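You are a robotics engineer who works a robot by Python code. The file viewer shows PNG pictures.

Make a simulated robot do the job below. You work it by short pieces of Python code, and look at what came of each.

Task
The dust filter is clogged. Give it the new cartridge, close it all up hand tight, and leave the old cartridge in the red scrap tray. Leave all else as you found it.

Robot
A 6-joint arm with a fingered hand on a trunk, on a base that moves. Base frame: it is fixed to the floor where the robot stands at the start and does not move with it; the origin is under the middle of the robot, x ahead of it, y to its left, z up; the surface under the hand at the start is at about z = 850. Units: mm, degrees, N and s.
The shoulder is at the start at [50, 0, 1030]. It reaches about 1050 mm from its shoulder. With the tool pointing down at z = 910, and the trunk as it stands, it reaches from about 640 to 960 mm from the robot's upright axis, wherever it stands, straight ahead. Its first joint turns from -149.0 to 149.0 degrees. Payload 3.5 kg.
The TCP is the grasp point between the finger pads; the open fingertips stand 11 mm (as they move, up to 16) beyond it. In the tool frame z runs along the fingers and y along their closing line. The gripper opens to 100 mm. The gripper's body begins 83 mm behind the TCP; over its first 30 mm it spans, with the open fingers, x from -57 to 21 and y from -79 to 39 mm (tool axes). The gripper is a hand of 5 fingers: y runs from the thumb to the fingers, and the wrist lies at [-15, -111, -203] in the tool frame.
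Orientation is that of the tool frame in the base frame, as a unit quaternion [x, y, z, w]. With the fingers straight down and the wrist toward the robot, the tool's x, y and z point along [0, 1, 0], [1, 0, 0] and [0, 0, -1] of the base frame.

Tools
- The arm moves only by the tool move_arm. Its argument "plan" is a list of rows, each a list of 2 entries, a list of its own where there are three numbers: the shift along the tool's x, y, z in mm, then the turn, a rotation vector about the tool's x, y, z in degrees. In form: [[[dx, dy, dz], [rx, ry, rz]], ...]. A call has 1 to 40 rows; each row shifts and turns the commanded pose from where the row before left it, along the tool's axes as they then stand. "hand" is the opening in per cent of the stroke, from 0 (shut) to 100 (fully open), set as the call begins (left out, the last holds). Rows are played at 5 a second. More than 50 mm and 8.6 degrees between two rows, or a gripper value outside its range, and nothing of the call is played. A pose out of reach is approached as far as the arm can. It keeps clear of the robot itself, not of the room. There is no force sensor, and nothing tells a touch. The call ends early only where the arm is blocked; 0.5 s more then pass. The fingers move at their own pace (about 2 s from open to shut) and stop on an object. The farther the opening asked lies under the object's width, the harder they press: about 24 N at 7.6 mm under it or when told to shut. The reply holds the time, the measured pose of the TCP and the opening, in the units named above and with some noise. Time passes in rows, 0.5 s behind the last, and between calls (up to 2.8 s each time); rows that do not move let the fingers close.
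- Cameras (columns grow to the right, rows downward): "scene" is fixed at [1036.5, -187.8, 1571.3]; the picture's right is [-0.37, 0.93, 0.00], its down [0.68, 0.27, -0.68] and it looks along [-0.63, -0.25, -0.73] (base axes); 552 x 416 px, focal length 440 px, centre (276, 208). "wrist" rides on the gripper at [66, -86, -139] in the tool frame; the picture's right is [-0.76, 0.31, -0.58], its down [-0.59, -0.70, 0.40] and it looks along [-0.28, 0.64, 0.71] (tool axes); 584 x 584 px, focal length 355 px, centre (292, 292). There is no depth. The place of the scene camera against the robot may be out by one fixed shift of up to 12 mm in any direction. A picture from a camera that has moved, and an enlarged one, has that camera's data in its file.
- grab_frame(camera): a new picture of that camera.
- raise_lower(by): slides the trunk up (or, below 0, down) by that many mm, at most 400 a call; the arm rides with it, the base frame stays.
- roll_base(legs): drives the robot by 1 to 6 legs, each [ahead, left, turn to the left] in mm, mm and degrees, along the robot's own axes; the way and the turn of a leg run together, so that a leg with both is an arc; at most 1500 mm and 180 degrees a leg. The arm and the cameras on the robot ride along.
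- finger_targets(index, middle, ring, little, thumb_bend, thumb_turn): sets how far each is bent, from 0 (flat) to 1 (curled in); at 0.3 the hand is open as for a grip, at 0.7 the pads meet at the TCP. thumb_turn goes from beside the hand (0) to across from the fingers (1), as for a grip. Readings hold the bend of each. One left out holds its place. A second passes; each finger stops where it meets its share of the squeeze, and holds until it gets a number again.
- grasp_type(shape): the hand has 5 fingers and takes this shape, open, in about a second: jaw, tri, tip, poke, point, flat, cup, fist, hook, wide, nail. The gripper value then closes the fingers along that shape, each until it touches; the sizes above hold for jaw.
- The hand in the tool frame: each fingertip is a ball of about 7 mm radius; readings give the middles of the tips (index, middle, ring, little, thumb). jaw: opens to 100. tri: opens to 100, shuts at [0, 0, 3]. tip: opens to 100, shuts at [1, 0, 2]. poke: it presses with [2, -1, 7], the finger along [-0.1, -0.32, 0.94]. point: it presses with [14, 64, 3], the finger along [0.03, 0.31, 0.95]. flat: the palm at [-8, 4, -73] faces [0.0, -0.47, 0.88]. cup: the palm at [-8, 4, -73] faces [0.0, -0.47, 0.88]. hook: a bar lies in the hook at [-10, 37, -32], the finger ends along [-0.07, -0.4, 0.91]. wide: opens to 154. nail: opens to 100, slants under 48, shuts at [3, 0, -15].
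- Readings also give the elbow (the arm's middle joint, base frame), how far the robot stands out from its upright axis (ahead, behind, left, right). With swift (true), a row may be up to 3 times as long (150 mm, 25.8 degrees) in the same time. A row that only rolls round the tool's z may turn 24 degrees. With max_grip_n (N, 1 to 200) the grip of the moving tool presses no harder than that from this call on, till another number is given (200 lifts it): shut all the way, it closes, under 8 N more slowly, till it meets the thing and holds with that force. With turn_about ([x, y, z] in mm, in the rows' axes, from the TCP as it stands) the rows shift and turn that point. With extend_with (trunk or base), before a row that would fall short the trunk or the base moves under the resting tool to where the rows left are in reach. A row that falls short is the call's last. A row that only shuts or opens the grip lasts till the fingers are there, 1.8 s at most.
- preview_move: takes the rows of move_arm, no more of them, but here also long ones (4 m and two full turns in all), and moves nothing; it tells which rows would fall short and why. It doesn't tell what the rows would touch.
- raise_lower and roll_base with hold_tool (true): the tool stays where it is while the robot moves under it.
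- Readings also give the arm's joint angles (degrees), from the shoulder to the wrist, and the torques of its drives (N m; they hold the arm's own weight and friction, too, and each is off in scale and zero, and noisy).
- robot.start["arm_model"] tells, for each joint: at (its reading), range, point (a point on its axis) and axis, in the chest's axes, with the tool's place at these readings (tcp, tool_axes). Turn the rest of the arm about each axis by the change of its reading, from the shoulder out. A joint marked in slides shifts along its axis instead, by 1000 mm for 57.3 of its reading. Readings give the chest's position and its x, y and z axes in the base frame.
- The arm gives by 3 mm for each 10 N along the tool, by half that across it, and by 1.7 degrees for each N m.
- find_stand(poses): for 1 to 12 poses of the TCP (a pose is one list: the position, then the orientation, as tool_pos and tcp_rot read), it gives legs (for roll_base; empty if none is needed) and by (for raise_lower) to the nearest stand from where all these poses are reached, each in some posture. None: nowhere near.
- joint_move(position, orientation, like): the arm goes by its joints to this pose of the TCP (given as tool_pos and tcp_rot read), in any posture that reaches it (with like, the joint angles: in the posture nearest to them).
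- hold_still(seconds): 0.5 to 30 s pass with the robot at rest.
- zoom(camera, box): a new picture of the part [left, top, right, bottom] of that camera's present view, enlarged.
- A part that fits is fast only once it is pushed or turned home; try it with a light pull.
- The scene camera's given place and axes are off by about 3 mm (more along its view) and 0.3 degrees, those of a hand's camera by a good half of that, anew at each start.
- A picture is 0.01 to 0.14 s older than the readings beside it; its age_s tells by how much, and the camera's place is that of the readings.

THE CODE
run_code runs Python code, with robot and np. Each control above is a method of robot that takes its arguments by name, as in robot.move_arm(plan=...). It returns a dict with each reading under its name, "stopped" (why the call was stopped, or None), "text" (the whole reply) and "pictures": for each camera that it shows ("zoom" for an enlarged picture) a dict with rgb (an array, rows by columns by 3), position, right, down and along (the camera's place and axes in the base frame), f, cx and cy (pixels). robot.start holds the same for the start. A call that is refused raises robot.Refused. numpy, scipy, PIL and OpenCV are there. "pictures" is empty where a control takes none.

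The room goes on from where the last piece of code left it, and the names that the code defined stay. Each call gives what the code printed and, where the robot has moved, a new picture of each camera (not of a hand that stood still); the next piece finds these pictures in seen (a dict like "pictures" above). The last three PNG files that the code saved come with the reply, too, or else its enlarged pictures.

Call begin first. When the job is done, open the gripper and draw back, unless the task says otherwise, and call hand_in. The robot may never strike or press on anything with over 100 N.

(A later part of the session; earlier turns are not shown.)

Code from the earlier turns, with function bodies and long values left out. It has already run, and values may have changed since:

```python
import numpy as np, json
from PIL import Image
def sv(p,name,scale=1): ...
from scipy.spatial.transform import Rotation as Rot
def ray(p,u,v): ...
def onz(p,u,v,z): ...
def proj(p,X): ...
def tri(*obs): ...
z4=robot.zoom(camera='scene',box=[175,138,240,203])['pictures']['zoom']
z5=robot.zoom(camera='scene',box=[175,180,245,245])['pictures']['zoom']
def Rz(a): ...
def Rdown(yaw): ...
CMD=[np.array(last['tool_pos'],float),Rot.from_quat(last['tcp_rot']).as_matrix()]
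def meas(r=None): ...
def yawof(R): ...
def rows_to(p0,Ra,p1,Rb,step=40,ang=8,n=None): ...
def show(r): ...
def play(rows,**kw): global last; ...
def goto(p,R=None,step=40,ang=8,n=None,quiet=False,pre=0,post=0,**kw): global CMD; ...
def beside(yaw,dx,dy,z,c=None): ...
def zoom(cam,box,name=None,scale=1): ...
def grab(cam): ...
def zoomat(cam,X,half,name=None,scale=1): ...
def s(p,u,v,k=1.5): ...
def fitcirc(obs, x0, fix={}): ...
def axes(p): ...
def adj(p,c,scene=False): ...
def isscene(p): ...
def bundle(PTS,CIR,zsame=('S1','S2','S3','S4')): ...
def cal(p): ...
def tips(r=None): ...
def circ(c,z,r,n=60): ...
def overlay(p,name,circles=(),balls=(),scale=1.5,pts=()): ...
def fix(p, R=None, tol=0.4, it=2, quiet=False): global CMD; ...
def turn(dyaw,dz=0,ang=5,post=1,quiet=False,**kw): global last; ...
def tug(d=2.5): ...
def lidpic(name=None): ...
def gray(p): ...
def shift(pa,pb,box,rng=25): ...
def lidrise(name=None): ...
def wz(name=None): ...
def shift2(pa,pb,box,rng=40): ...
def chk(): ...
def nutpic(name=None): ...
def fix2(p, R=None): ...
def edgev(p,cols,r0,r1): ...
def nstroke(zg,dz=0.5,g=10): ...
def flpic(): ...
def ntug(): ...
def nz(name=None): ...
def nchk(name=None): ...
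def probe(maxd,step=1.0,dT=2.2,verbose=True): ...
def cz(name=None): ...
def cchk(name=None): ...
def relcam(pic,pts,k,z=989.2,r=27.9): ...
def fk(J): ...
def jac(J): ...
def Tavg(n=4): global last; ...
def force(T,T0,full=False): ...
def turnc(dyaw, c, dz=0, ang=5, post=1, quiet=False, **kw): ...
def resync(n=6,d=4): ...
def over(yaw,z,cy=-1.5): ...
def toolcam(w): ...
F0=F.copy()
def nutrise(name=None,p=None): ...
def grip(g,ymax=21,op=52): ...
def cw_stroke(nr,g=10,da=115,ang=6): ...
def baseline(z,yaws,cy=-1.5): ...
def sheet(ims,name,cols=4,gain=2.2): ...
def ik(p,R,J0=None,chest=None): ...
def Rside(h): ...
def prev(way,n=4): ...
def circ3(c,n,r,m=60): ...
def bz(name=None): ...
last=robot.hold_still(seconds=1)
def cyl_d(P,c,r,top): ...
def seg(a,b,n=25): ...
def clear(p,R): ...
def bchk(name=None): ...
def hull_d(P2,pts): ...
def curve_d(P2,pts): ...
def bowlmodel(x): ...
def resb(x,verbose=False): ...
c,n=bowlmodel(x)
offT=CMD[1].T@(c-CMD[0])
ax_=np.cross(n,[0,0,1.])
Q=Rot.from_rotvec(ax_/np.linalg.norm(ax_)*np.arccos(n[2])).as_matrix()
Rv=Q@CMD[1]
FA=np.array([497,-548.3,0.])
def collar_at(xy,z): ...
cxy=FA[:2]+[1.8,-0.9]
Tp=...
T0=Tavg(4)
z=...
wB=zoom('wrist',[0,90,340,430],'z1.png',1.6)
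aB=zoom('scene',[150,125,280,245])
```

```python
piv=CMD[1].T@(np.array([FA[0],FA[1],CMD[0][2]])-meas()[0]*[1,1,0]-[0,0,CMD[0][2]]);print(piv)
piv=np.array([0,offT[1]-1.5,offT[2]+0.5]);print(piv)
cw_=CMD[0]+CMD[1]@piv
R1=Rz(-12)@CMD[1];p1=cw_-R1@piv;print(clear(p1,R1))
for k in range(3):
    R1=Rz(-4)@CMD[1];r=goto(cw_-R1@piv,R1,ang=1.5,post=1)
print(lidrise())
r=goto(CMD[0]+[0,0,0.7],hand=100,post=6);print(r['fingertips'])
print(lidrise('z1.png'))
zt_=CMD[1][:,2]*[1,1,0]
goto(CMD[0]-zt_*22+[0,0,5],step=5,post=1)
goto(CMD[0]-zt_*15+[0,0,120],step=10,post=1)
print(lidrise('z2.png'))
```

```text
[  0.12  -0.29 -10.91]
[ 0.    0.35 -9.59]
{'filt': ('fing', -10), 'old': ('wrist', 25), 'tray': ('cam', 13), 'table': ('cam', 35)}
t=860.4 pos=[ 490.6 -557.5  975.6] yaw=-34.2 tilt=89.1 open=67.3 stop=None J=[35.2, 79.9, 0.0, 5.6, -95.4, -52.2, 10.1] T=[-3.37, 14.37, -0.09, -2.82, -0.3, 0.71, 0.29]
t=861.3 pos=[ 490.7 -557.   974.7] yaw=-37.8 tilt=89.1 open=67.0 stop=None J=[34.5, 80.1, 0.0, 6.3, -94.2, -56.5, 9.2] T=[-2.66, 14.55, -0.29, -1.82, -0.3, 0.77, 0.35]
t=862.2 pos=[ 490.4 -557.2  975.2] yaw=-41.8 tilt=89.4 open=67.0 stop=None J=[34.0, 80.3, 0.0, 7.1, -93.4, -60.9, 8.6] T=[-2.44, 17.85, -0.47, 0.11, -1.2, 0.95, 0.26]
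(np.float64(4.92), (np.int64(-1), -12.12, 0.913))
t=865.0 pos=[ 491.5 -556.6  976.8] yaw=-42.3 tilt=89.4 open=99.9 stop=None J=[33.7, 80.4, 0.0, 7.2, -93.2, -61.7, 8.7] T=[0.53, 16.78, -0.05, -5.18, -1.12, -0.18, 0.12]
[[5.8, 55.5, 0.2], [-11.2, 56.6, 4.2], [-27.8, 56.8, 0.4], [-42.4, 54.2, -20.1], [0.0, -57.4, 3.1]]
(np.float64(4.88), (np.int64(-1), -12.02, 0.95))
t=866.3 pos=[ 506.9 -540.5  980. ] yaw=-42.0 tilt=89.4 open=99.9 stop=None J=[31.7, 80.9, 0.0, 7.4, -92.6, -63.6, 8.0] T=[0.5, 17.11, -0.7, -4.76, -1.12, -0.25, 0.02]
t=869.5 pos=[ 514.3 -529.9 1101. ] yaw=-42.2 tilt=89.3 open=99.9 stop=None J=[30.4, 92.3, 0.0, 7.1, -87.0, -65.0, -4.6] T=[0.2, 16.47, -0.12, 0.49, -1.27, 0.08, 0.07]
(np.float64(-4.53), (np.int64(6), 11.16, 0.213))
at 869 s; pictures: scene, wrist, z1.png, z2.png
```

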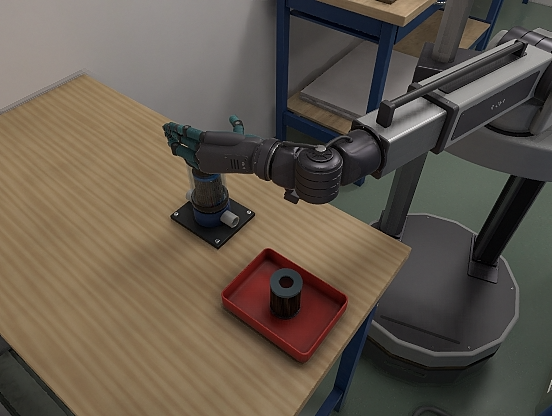

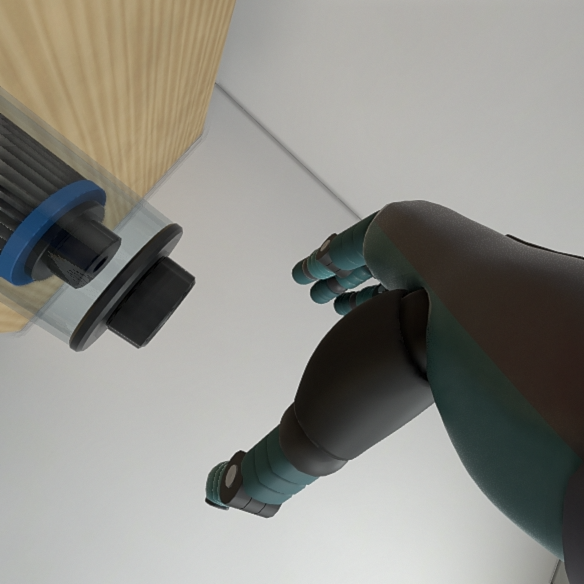

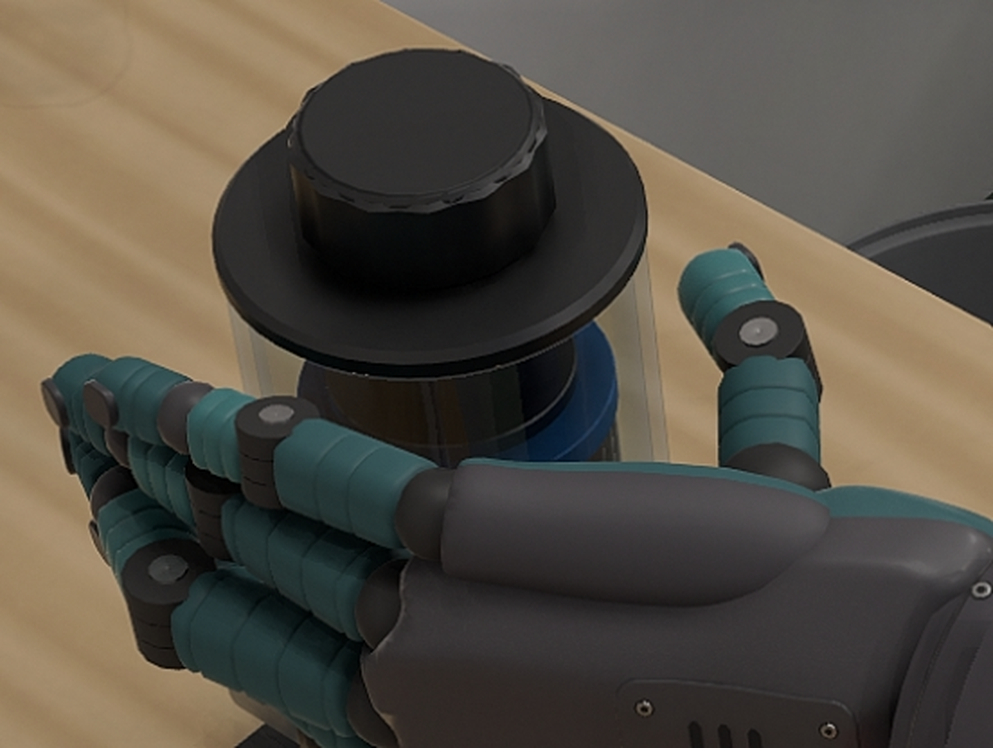

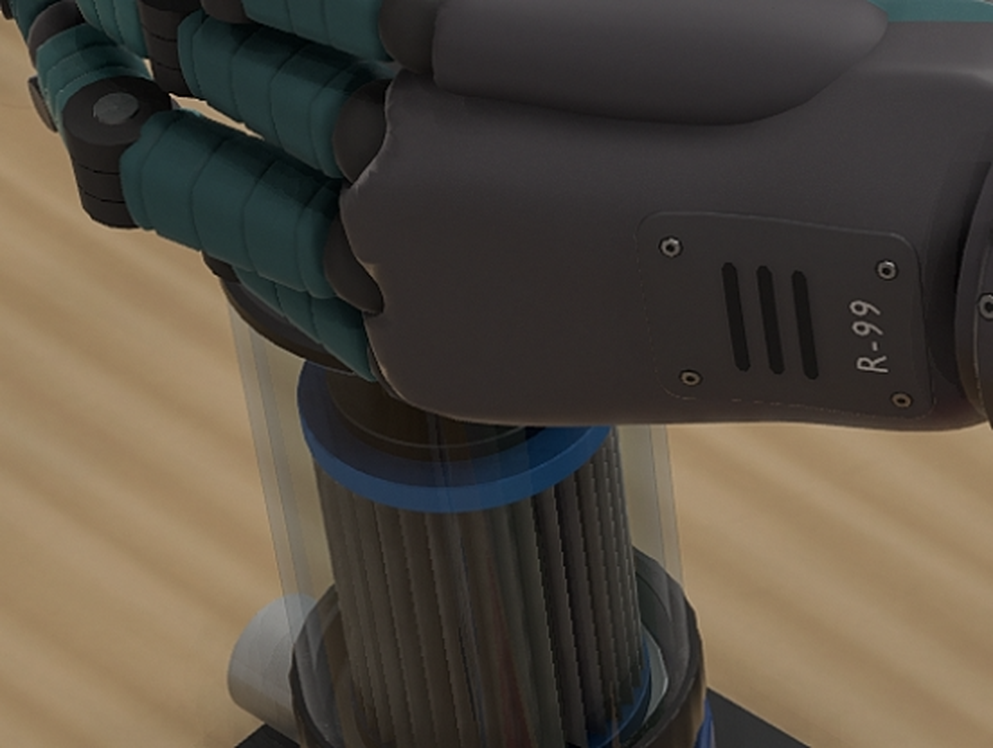

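```python
Rd=Rdown(-100)
prev([([514,-530,1135],CMD[1]),([500,-545,1135],Rd),([497,-548,1075],Rd)],n=6)
goto([514,-530,1135],step=15,quiet=True)
goto([500,-545,1135],Rd,ang=5,post=1)
r=robot.grasp_type(shape='tri');last=r
goto([497,-548,1085],hand=66,step=15,post=2)
resync(8)
F=F0.copy()
goto(*over(-100,1062,-1.0),step=10,post=2)
print(lidrise('z1.png'))
goto(*over(-100,1043,-1.0),step=5,post=2)
KW={}
for i,yaw in enumerate((-120,-60,-5)):
    goto(*over(yaw,1043,-1.0),post=2);KW[yaw]=zoom('wrist',[190,285,340,435],'z%d.png'%(i+1),1.3)
```

```text
every row is in reach
t=875.8 pos=[ 499.5 -546.2 1135.5] yaw=-100.3 tilt=0.2 open=99.9 stop=None J=[43.6, 111.0, 0.0, 11.1, -30.1, -88.8, 51.4] T=[0.45, 16.96, -0.09, 9.48, -0.75, 0.6, -0.05]
t=878.4 pos=[ 496.8 -547.6 1087.1] yaw=-100.3 tilt=0.1 open=68.4 stop=None J=[43.9, 106.9, 0.0, 10.1, -30.1, -85.1, 53.1] T=[0.56, 17.24, -0.2, 7.61, -0.68, 0.57, -0.02]
resync [-0.54 -0.77  0.8 ] [0.89 0.74 0.77] [ 0.11 -0.01  0.33]
t=884.1 pos=[ 496.9 -548.3 1061.2] yaw=-99.8 tilt=0.2 open=68.1 stop=None J=[44.0, 104.9, 0.0, 9.7, -30.0, -83.0, 53.6] T=[0.21, 18.02, -0.38, 6.86, -0.66, 0.48, 0.03]
(np.float64(5.02), (np.int64(-1), -12.36, 0.709))
t=885.4 pos=[ 497.  -549.  1042.6] yaw=-99.8 tilt=0.2 open=68.1 stop=None J=[44.0, 103.2, 0.0, 9.5, -30.1, -81.6, 54.5] T=[0.62, 17.36, -0.33, 5.59, -0.68, 0.55, 0.02]
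t=886.5 pos=[ 496.8 -548.9 1043.3] yaw=-119.8 tilt=0.4 open=68.1 stop=None J=[42.2, 102.6, 0.0, 11.3, -36.0, -92.5, 72.8] T=[0.34, 17.53, -0.32, 6.02, -0.8, 0.29, -0.06]
t=888.7 pos=[ 496.4 -548.7 1043.2] yaw=-59.7 tilt=0.3 open=68.1 stop=None J=[50.4, 103.9, 0.0, 7.6, -6.3, -67.3, 9.9] T=[0.5, 16.2, -0.38, 5.96, -0.18, 0.82, 0.04]
t=890.6 pos=[ 497.  -547.9 1043.9] yaw=-4.8 tilt=0.4 open=68.1 stop=None J=[58.7, 102.9, 0.0, 10.5, 29.5, -80.1, -53.1] T=[0.65, 17.51, -0.37, 5.98, 0.62, 0.47, 0.12]
at 891 s; pictures: scene, wrist, z1.png, z2.png, z3.png
```

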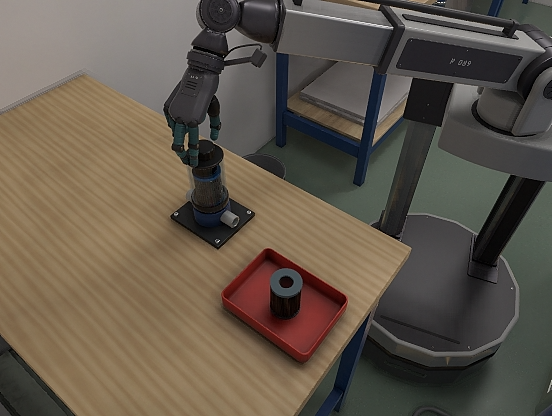

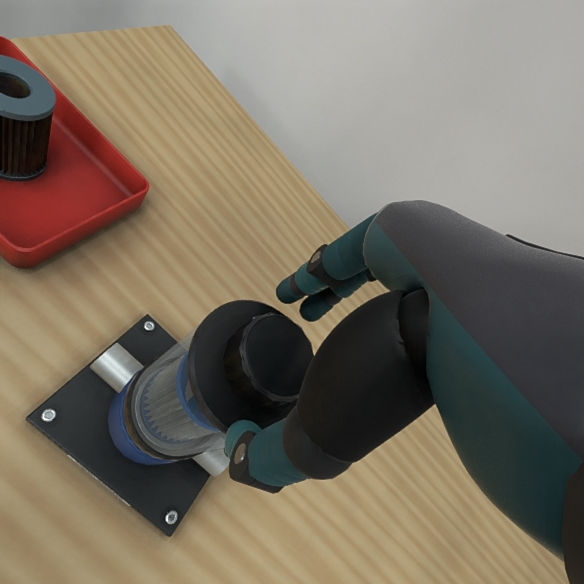

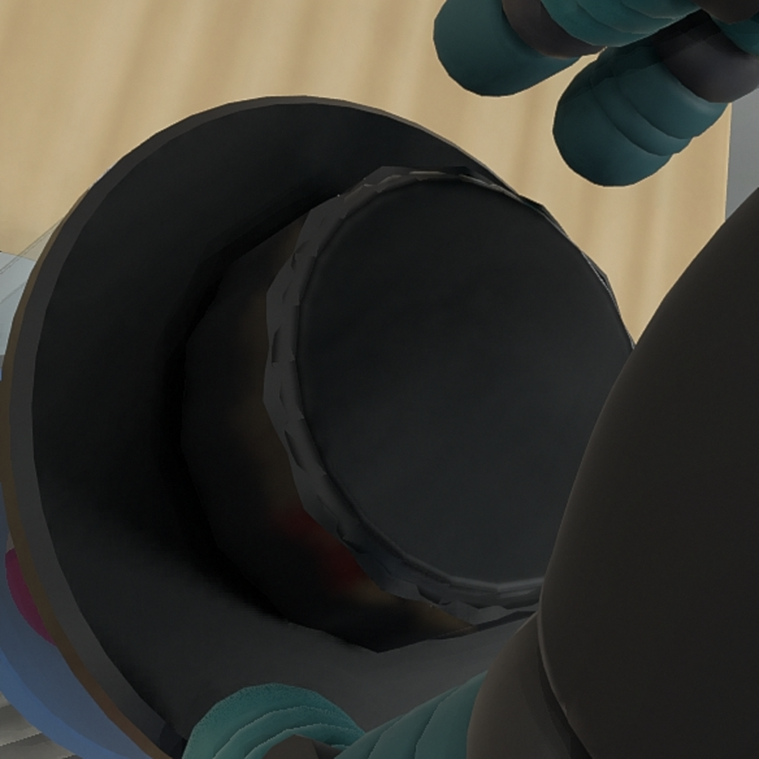

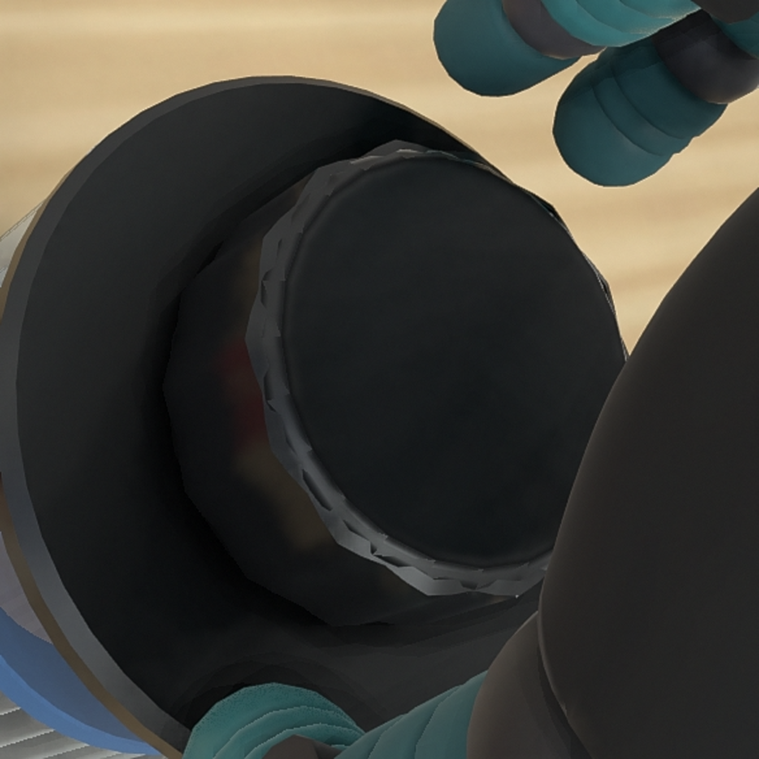

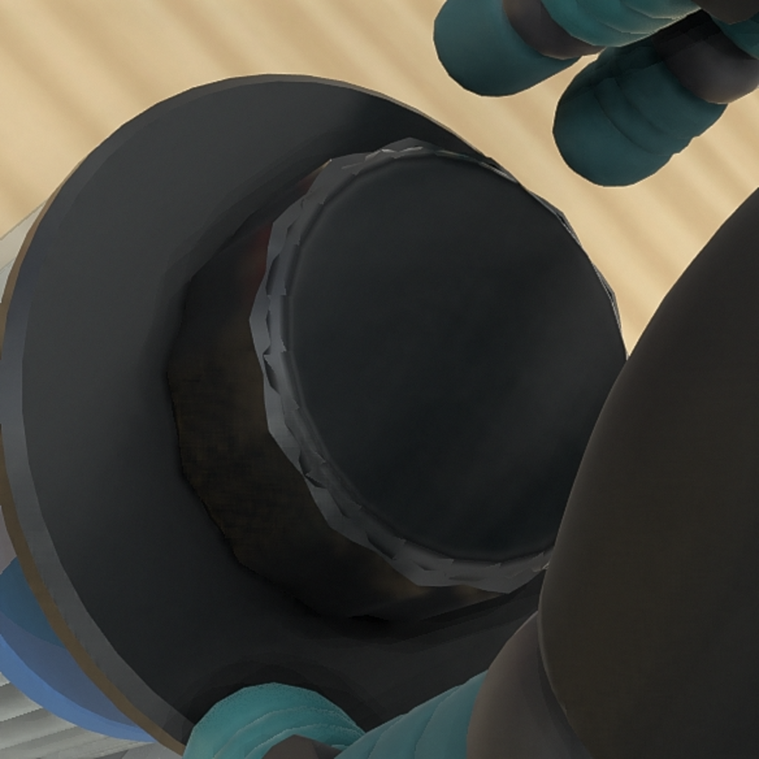

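```python
TC=toolcam(zoom('wrist',[190,285,340,435]))
A=[];bb=[]
for yaw,(u_,v_) in ((-120,(465,383)),(-60,(452,360)),(-5,(455,356))):
    t=onz(TC,u_/1.3,v_/1.3,-5.5);R=Rdown(yaw)
    A+=[[1,0,R[0,0],R[1,0]],[0,1,R[0,1],R[1,1]]];bb+=[t[0],t[1]]
x=np.linalg.lstsq(np.array(A),np.array(bb),rcond=None)[0];print('c',x[:2],'e',x[2:])
F=F0+[x[2],x[3],0]
def b_stroke(br,g=14,da=115):
    goto(*over(-5,1037.8+br,-1.0),post=1,quiet=True)
    if not grip(g,ymax=28,op=64): return None
    turnc(-da,(0,-1.0),dz=-da/120,ang=5)
    goto(CMD[0],hand=64,post=3,quiet=True)
    goto(*over(-5,CMD[0][2]+0.5,-1.0),post=1,quiet=True)
    return lidrise('z1.png')
br=4.9
for k in range(3):
    m=b_stroke(br);br-=0.95;print('rise',m,round(br,2))
    if m is None or abs(m[0]-br)>0.6: break
```

```text
c [ 0.42 -2.3 ] e [0.59 1.44]
t=899.1 pos=[ 497.2 -547.8 1042. ] yaw=-119.7 tilt=0.2 open=32.1 stop=None J=[42.0, 102.5, 0.0, 11.2, -36.1, -92.5, 72.8] T=[-0.75, 20.28, -0.53, 7.65, -0.61, 0.7, 0.07]
   tips [[9.0, 22.7, 4.4], [-8.4, 23.1, 3.7], [0.0, -27.1, 3.0]]
rise (np.float64(3.97), (np.int64(-1), -9.77, 0.972)) 3.95
t=913.3 pos=[ 496.6 -547.8 1041.4] yaw=-119.7 tilt=0.4 open=32.0 stop=None J=[42.1, 102.6, 0.0, 11.2, -36.1, -92.5, 72.8] T=[-0.73, 19.39, -0.3, 2.83, -0.79, -0.16, -0.05]
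   tips [[8.5, 22.1, 3.8], [-9.0, 23.2, 3.7], [-0.2, -27.0, 3.5]]
rise (np.float64(3.08), (np.int64(-1), -7.58, 0.976)) 3.0
t=928.3 pos=[ 496.1 -549.  1040.4] yaw=-119.5 tilt=0.2 open=32.2 stop=None J=[42.1, 102.5, 0.0, 11.2, -36.1, -92.4, 72.7] T=[-0.14, 21.67, -0.19, 4.78, -0.85, 0.1, -0.04]
   tips [[8.8, 21.9, 4.3], [-8.7, 20.9, 3.9], [0.0, -27.0, 3.4]]
rise (np.float64(2.08), (np.int64(-1), -5.11, 0.976)) 2.05
at 934 s; pictures: scene, wrist, z1.png
```

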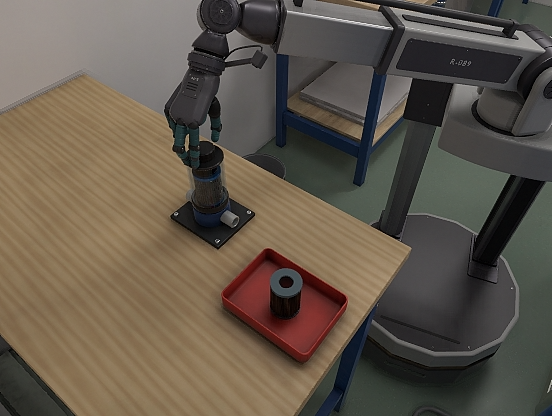

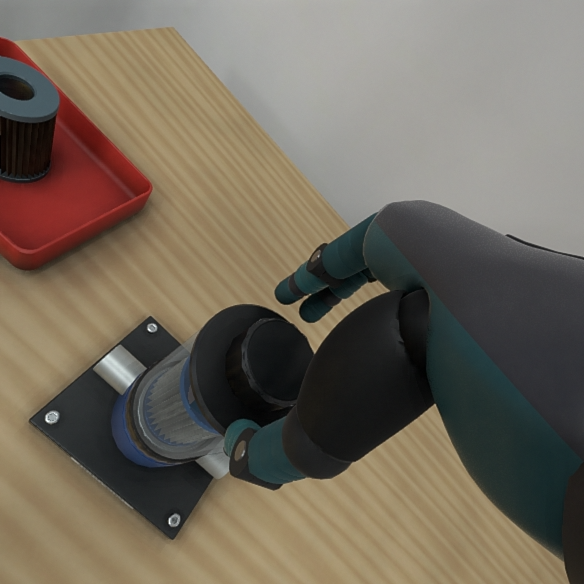

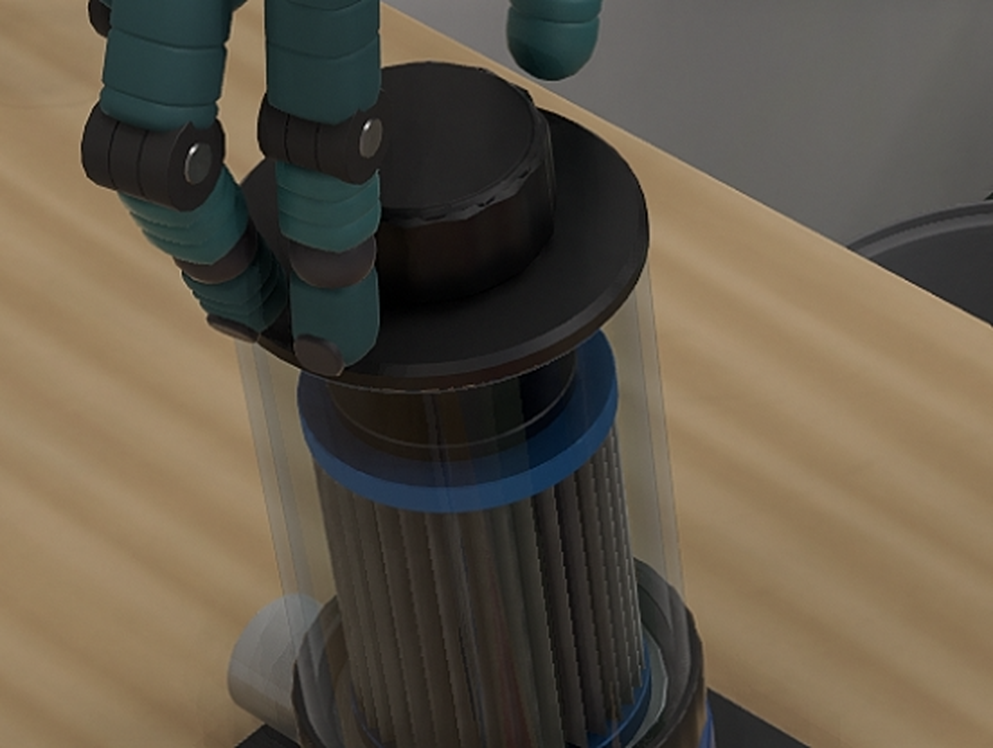

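```python
br=2.08
for da in (115,115,70):
    m=b_stroke(br,da=da);br-=da/120;print('rise',m,round(br,2))
yaws=list(range(-5,-116,-10))
goto(*over(0,1038.5,-1.0),quiet=True)
B2=baseline(1038.5,yaws,-1.0)
goto(*over(-5,1037.2,-1.0),post=1,quiet=True)
print(grip(200,ymax=28,op=64))
ims=[];Ms=[]
for y in yaws:
    if y!=-5: turnc(-10,(0,-1.0),dz=-0.06,ang=3,quiet=True)
    T=np.mean([last['joint torques'],Tavg(1),Tavg(1)],0);f=force(T,B2[y],True);Ms.append(f[5])
    print(y,round(yawof(meas()[1]),1),'wrench',f,[last['fingertips'][i] for i in (0,1,4)])
    ims.append(np.asarray(zoom('wrist',[190,285,340,435])['rgb'])[100:480,170:510])
    if f[5]>0.55 or (len(Ms)>2 and min(Ms[-3:])>0.38): break
sheet(ims,'z2.png')
goto(CMD[0],hand=64,post=3,quiet=True);goto(*over(-5,1038.5,-1.0),post=1,quiet=True);print('rise',lidrise('z1.png'))
```

```text
t=942.8 pos=[ 497.6 -547.5 1041. ] yaw=-119.8 tilt=0.4 open=30.8 stop=None J=[42.0, 102.5, 0.0, 11.2, -36.4, -92.6, 73.0] T=[-0.74, 18.8, -0.18, 3.19, -0.86, -0.25, 0.0]
   tips [[8.4, 23.7, 4.2], [-8.4, 23.3, 3.9], [-0.2, -25.7, 2.8]]
rise (np.float64(1.02), (np.int64(0), -2.5, 0.982)) 1.12
t=956.3 pos=[ 496.8 -548.3 1038.5] yaw=-119.5 tilt=0.3 open=31.4 stop=None J=[42.1, 102.3, 0.0, 11.2, -36.2, -92.2, 72.8] T=[-0.58, 19.95, -0.28, 5.32, -0.76, 0.07, 0.04]
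   tips [[8.7, 22.0, 4.2], [-9.5, 23.2, 4.2], [0.1, -26.6, 2.3]]
rise (np.float64(0.16), (np.int64(0), -0.39, 0.994)) 0.16
t=967.8 pos=[ 500.1 -548.3 1039.7] yaw=-74.6 tilt=0.3 open=32.2 stop=None J=[47.5, 103.5, 0.0, 7.9, -17.1, -70.1, 28.1] T=[-0.26, 18.13, -0.19, 3.94, -0.47, 0.24, 0.04]
   tips [[8.9, 20.8, 3.6], [-9.4, 21.9, 4.0], [-0.3, -26.7, 1.4]]
rise (np.float64(-0.33), (np.int64(0), 0.8, 0.995)) -0.42
True
-5 -4.6 wrench [-0.08  0.55 -0.36 -0.07  0.03 -0.05] [[9.2, 20.8, 4.6], [-9.2, 21.9, 3.3], [-0.1, -27.1, 2.5]]
-15 -14.2 wrench [ 0.86 -0.37  0.15  0.11 -0.12  0.11] [[7.8, 21.2, 3.4], [-8.9, 21.5, 4.1], [-0.4, -27.2, 3.2]]
-25 -24.5 wrench [1.37 0.44 0.25 0.08 0.03 0.07] [[7.8, 22.1, 4.2], [-8.9, 21.5, 4.1], [-0.4, -27.2, 3.2]]
-35 -34.5 wrench [ 1.49  0.71 -2.    0.02  0.11 -0.01] [[7.4, 20.9, 4.3], [-8.9, 21.5, 4.1], [-1.6, -26.6, 3.0]]
-45 -44.4 wrench [ 3.71 -2.34 -0.83  0.02 -0.    0.08] [[7.4, 20.9, 4.3], [-8.9, 21.5, 4.1], [-1.6, -26.6, 3.0]]
-55 -54.5 wrench [ 1.89 -2.78 -0.42 -0.05 -0.06  0.2 ] [[9.0, 20.8, 4.4], [-7.0, 22.7, 3.9], [-1.2, -27.6, 2.6]]
-65 -63.9 wrench [ 2.89 -1.61 -0.33 -0.04  0.05  0.19] [[9.0, 20.8, 4.4], [-7.2, 21.2, 4.3], [-1.2, -27.6, 2.6]]
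-75 -73.8 wrench [ 1.16 -2.58 -0.12  0.06  0.06  0.3 ] [[9.0, 20.8, 4.4], [-8.0, 21.4, 3.7], [0.4, -26.6, 3.9]]
-85 -83.3 wrench [ 2.65 -2.47 -0.31  0.02 -0.    0.67] [[9.7, 20.3, 4.4], [-6.9, 22.9, 3.9], [-3.0, -27.3, 2.9]]
rise (np.float64(-0.86), (np.int64(0), 2.11, 0.988))
at 1023 s; pictures: scene, wrist, z2.png, z1.png
```

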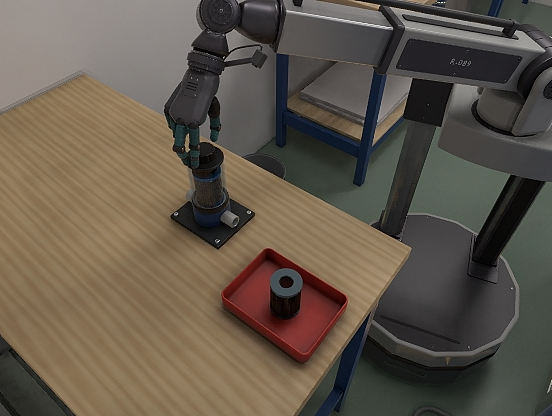

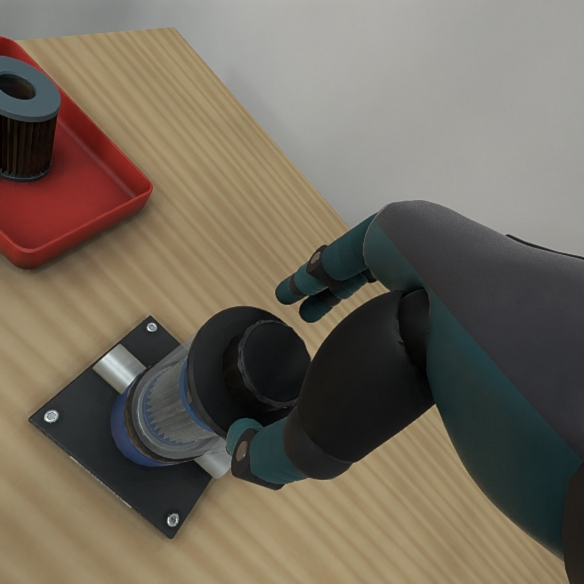

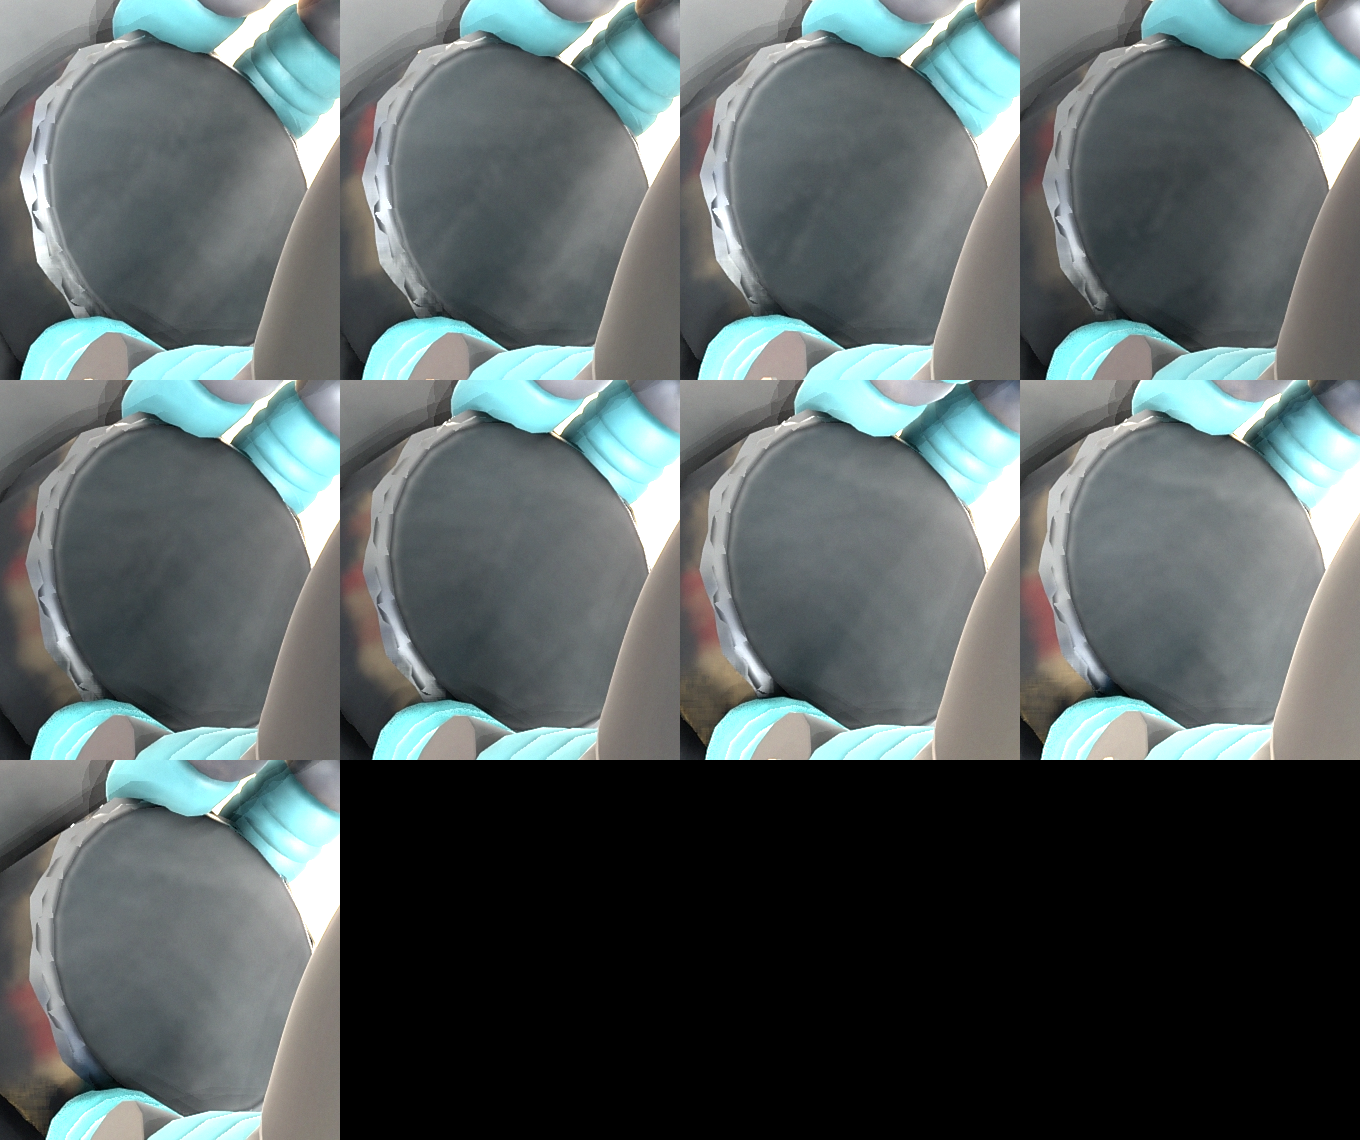

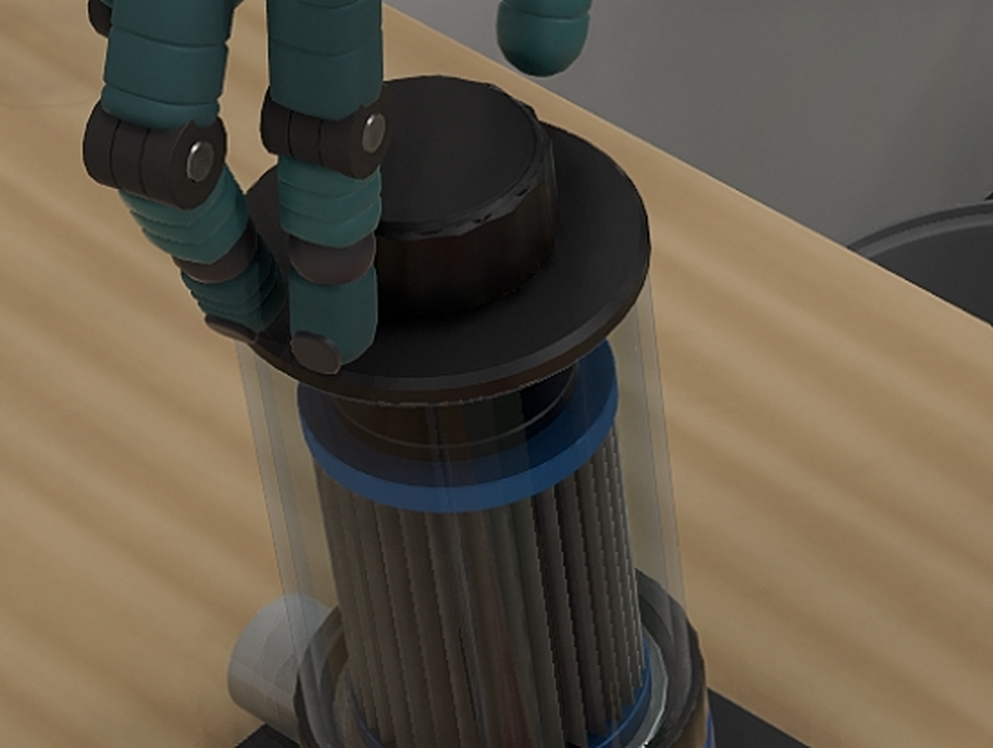

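```python
goto(CMD[0]+[0,0,70],step=10,hand=80)
goto([410,-470,1160],Rdown(-10),step=25,hand=100,post=2)
r=robot.grasp_type(shape='jaw');last=r
f4=zoom('scene',[175,138,240,203]);f5=zoom('scene',[175,180,245,245])
print('lid shift vs start (px)',shift(z4,f4,(340,60,390,190),10))
Image.fromarray(np.vstack([np.hstack([z4['rgb'],f4['rgb']]),np.hstack([z5['rgb'],f5['rgb']])]).astype(np.uint8)).save('z1.png')
zoom('scene',[205,240,365,370],'z2.png',1.6)
zoomat('wrist',[497,-548,940],100,'z3.png',1.4);print(last['opening'])
```

```text
t=1024.8 pos=[ 498.5 -546.3 1111.7] yaw=-4.6 tilt=0.1 open=79.7 stop=None J=[58.4, 108.6, 0.0, 11.6, 29.1, -85.1, -50.3] T=[0.56, 17.43, -0.43, 8.31, 0.7, 0.59, -0.02]
t=1026.6 pos=[ 408.9 -470.4 1164.9] yaw=-9.5 tilt=0.3 open=100.0 stop=None J=[62.1, 117.1, 0.0, 6.4, 28.7, -91.9, -45.1] T=[0.16, 14.26, 0.15, 12.13, 0.59, 0.52, 0.0]
lid shift vs start (px) (np.int64(0), -0.01, 0.995)
100.0
at 1027 s; pictures: scene, wrist, z1.png, z2.png, z3.png
```

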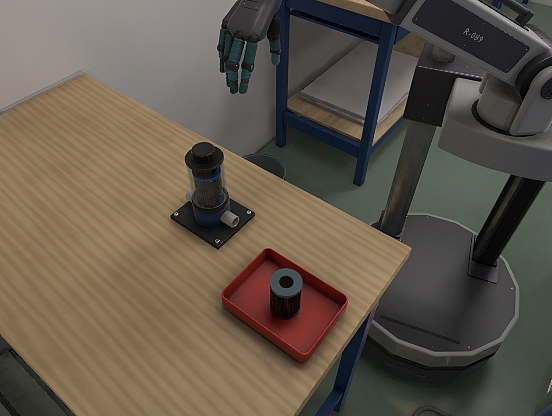

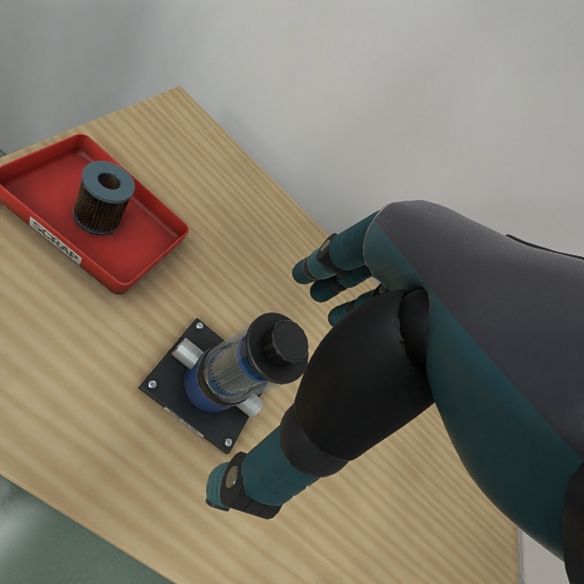

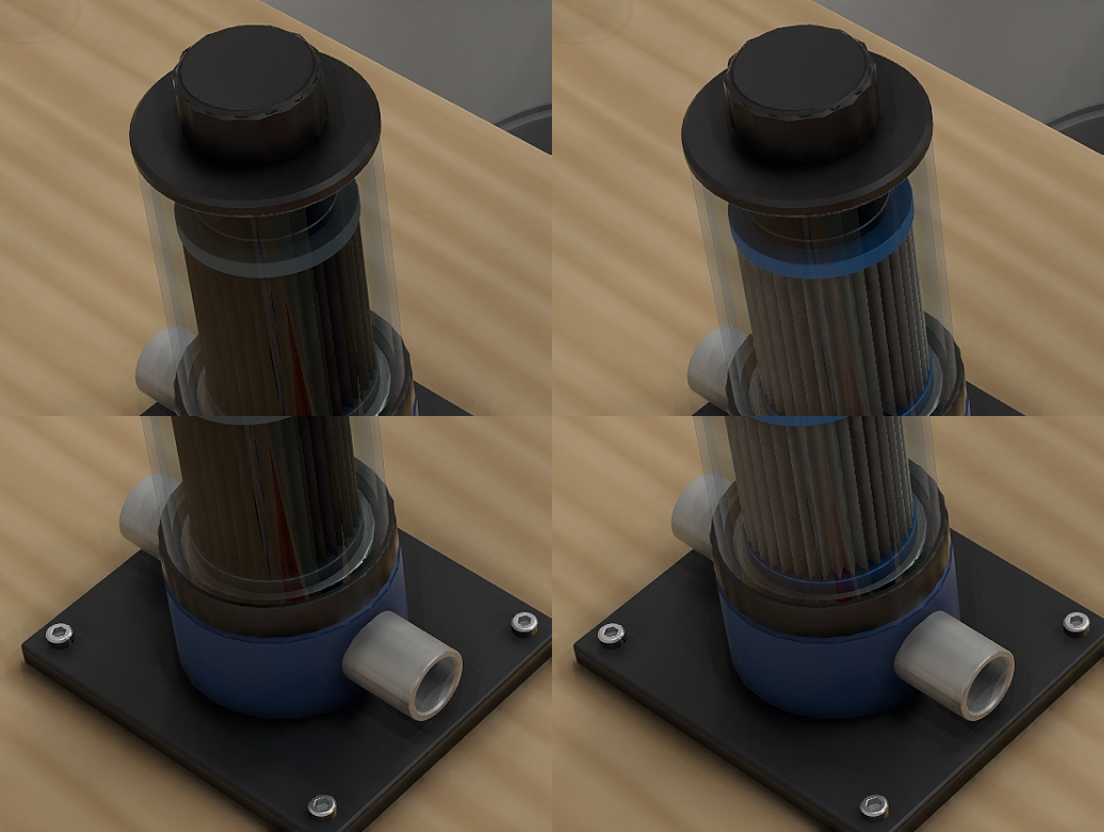

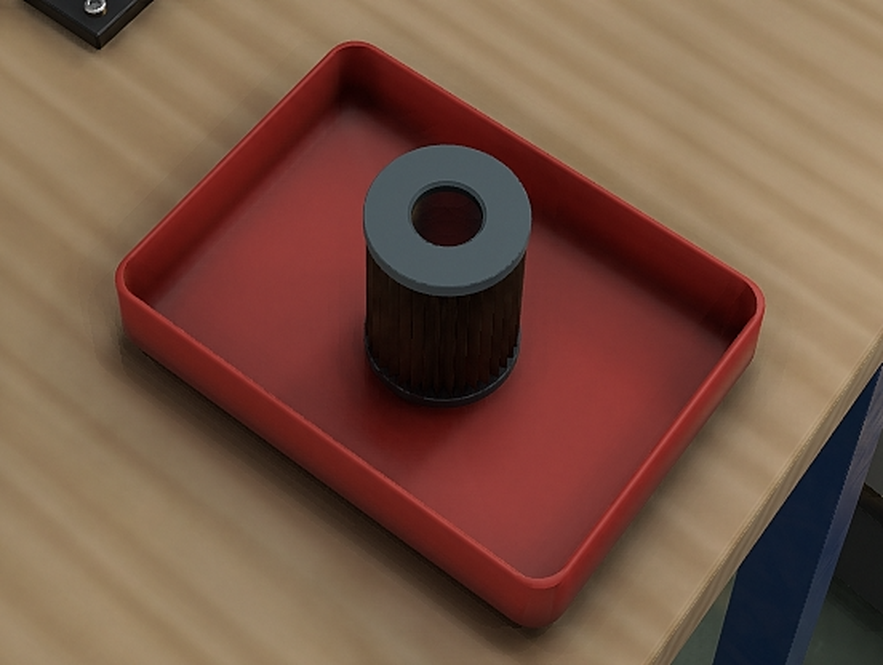

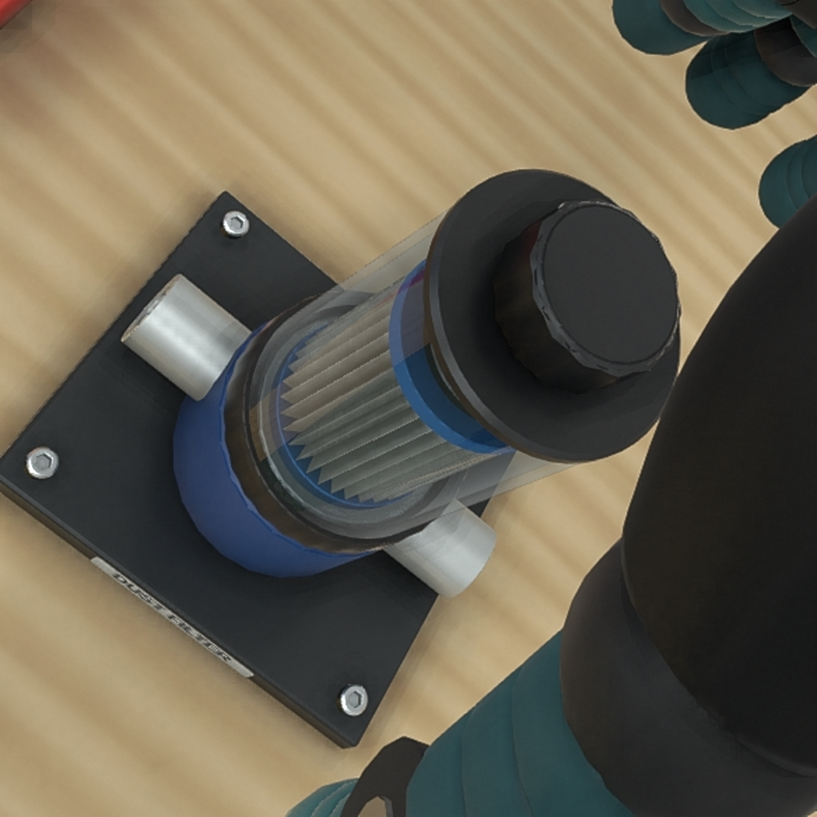

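Request:
hand_in()

```text
Handed in.
```

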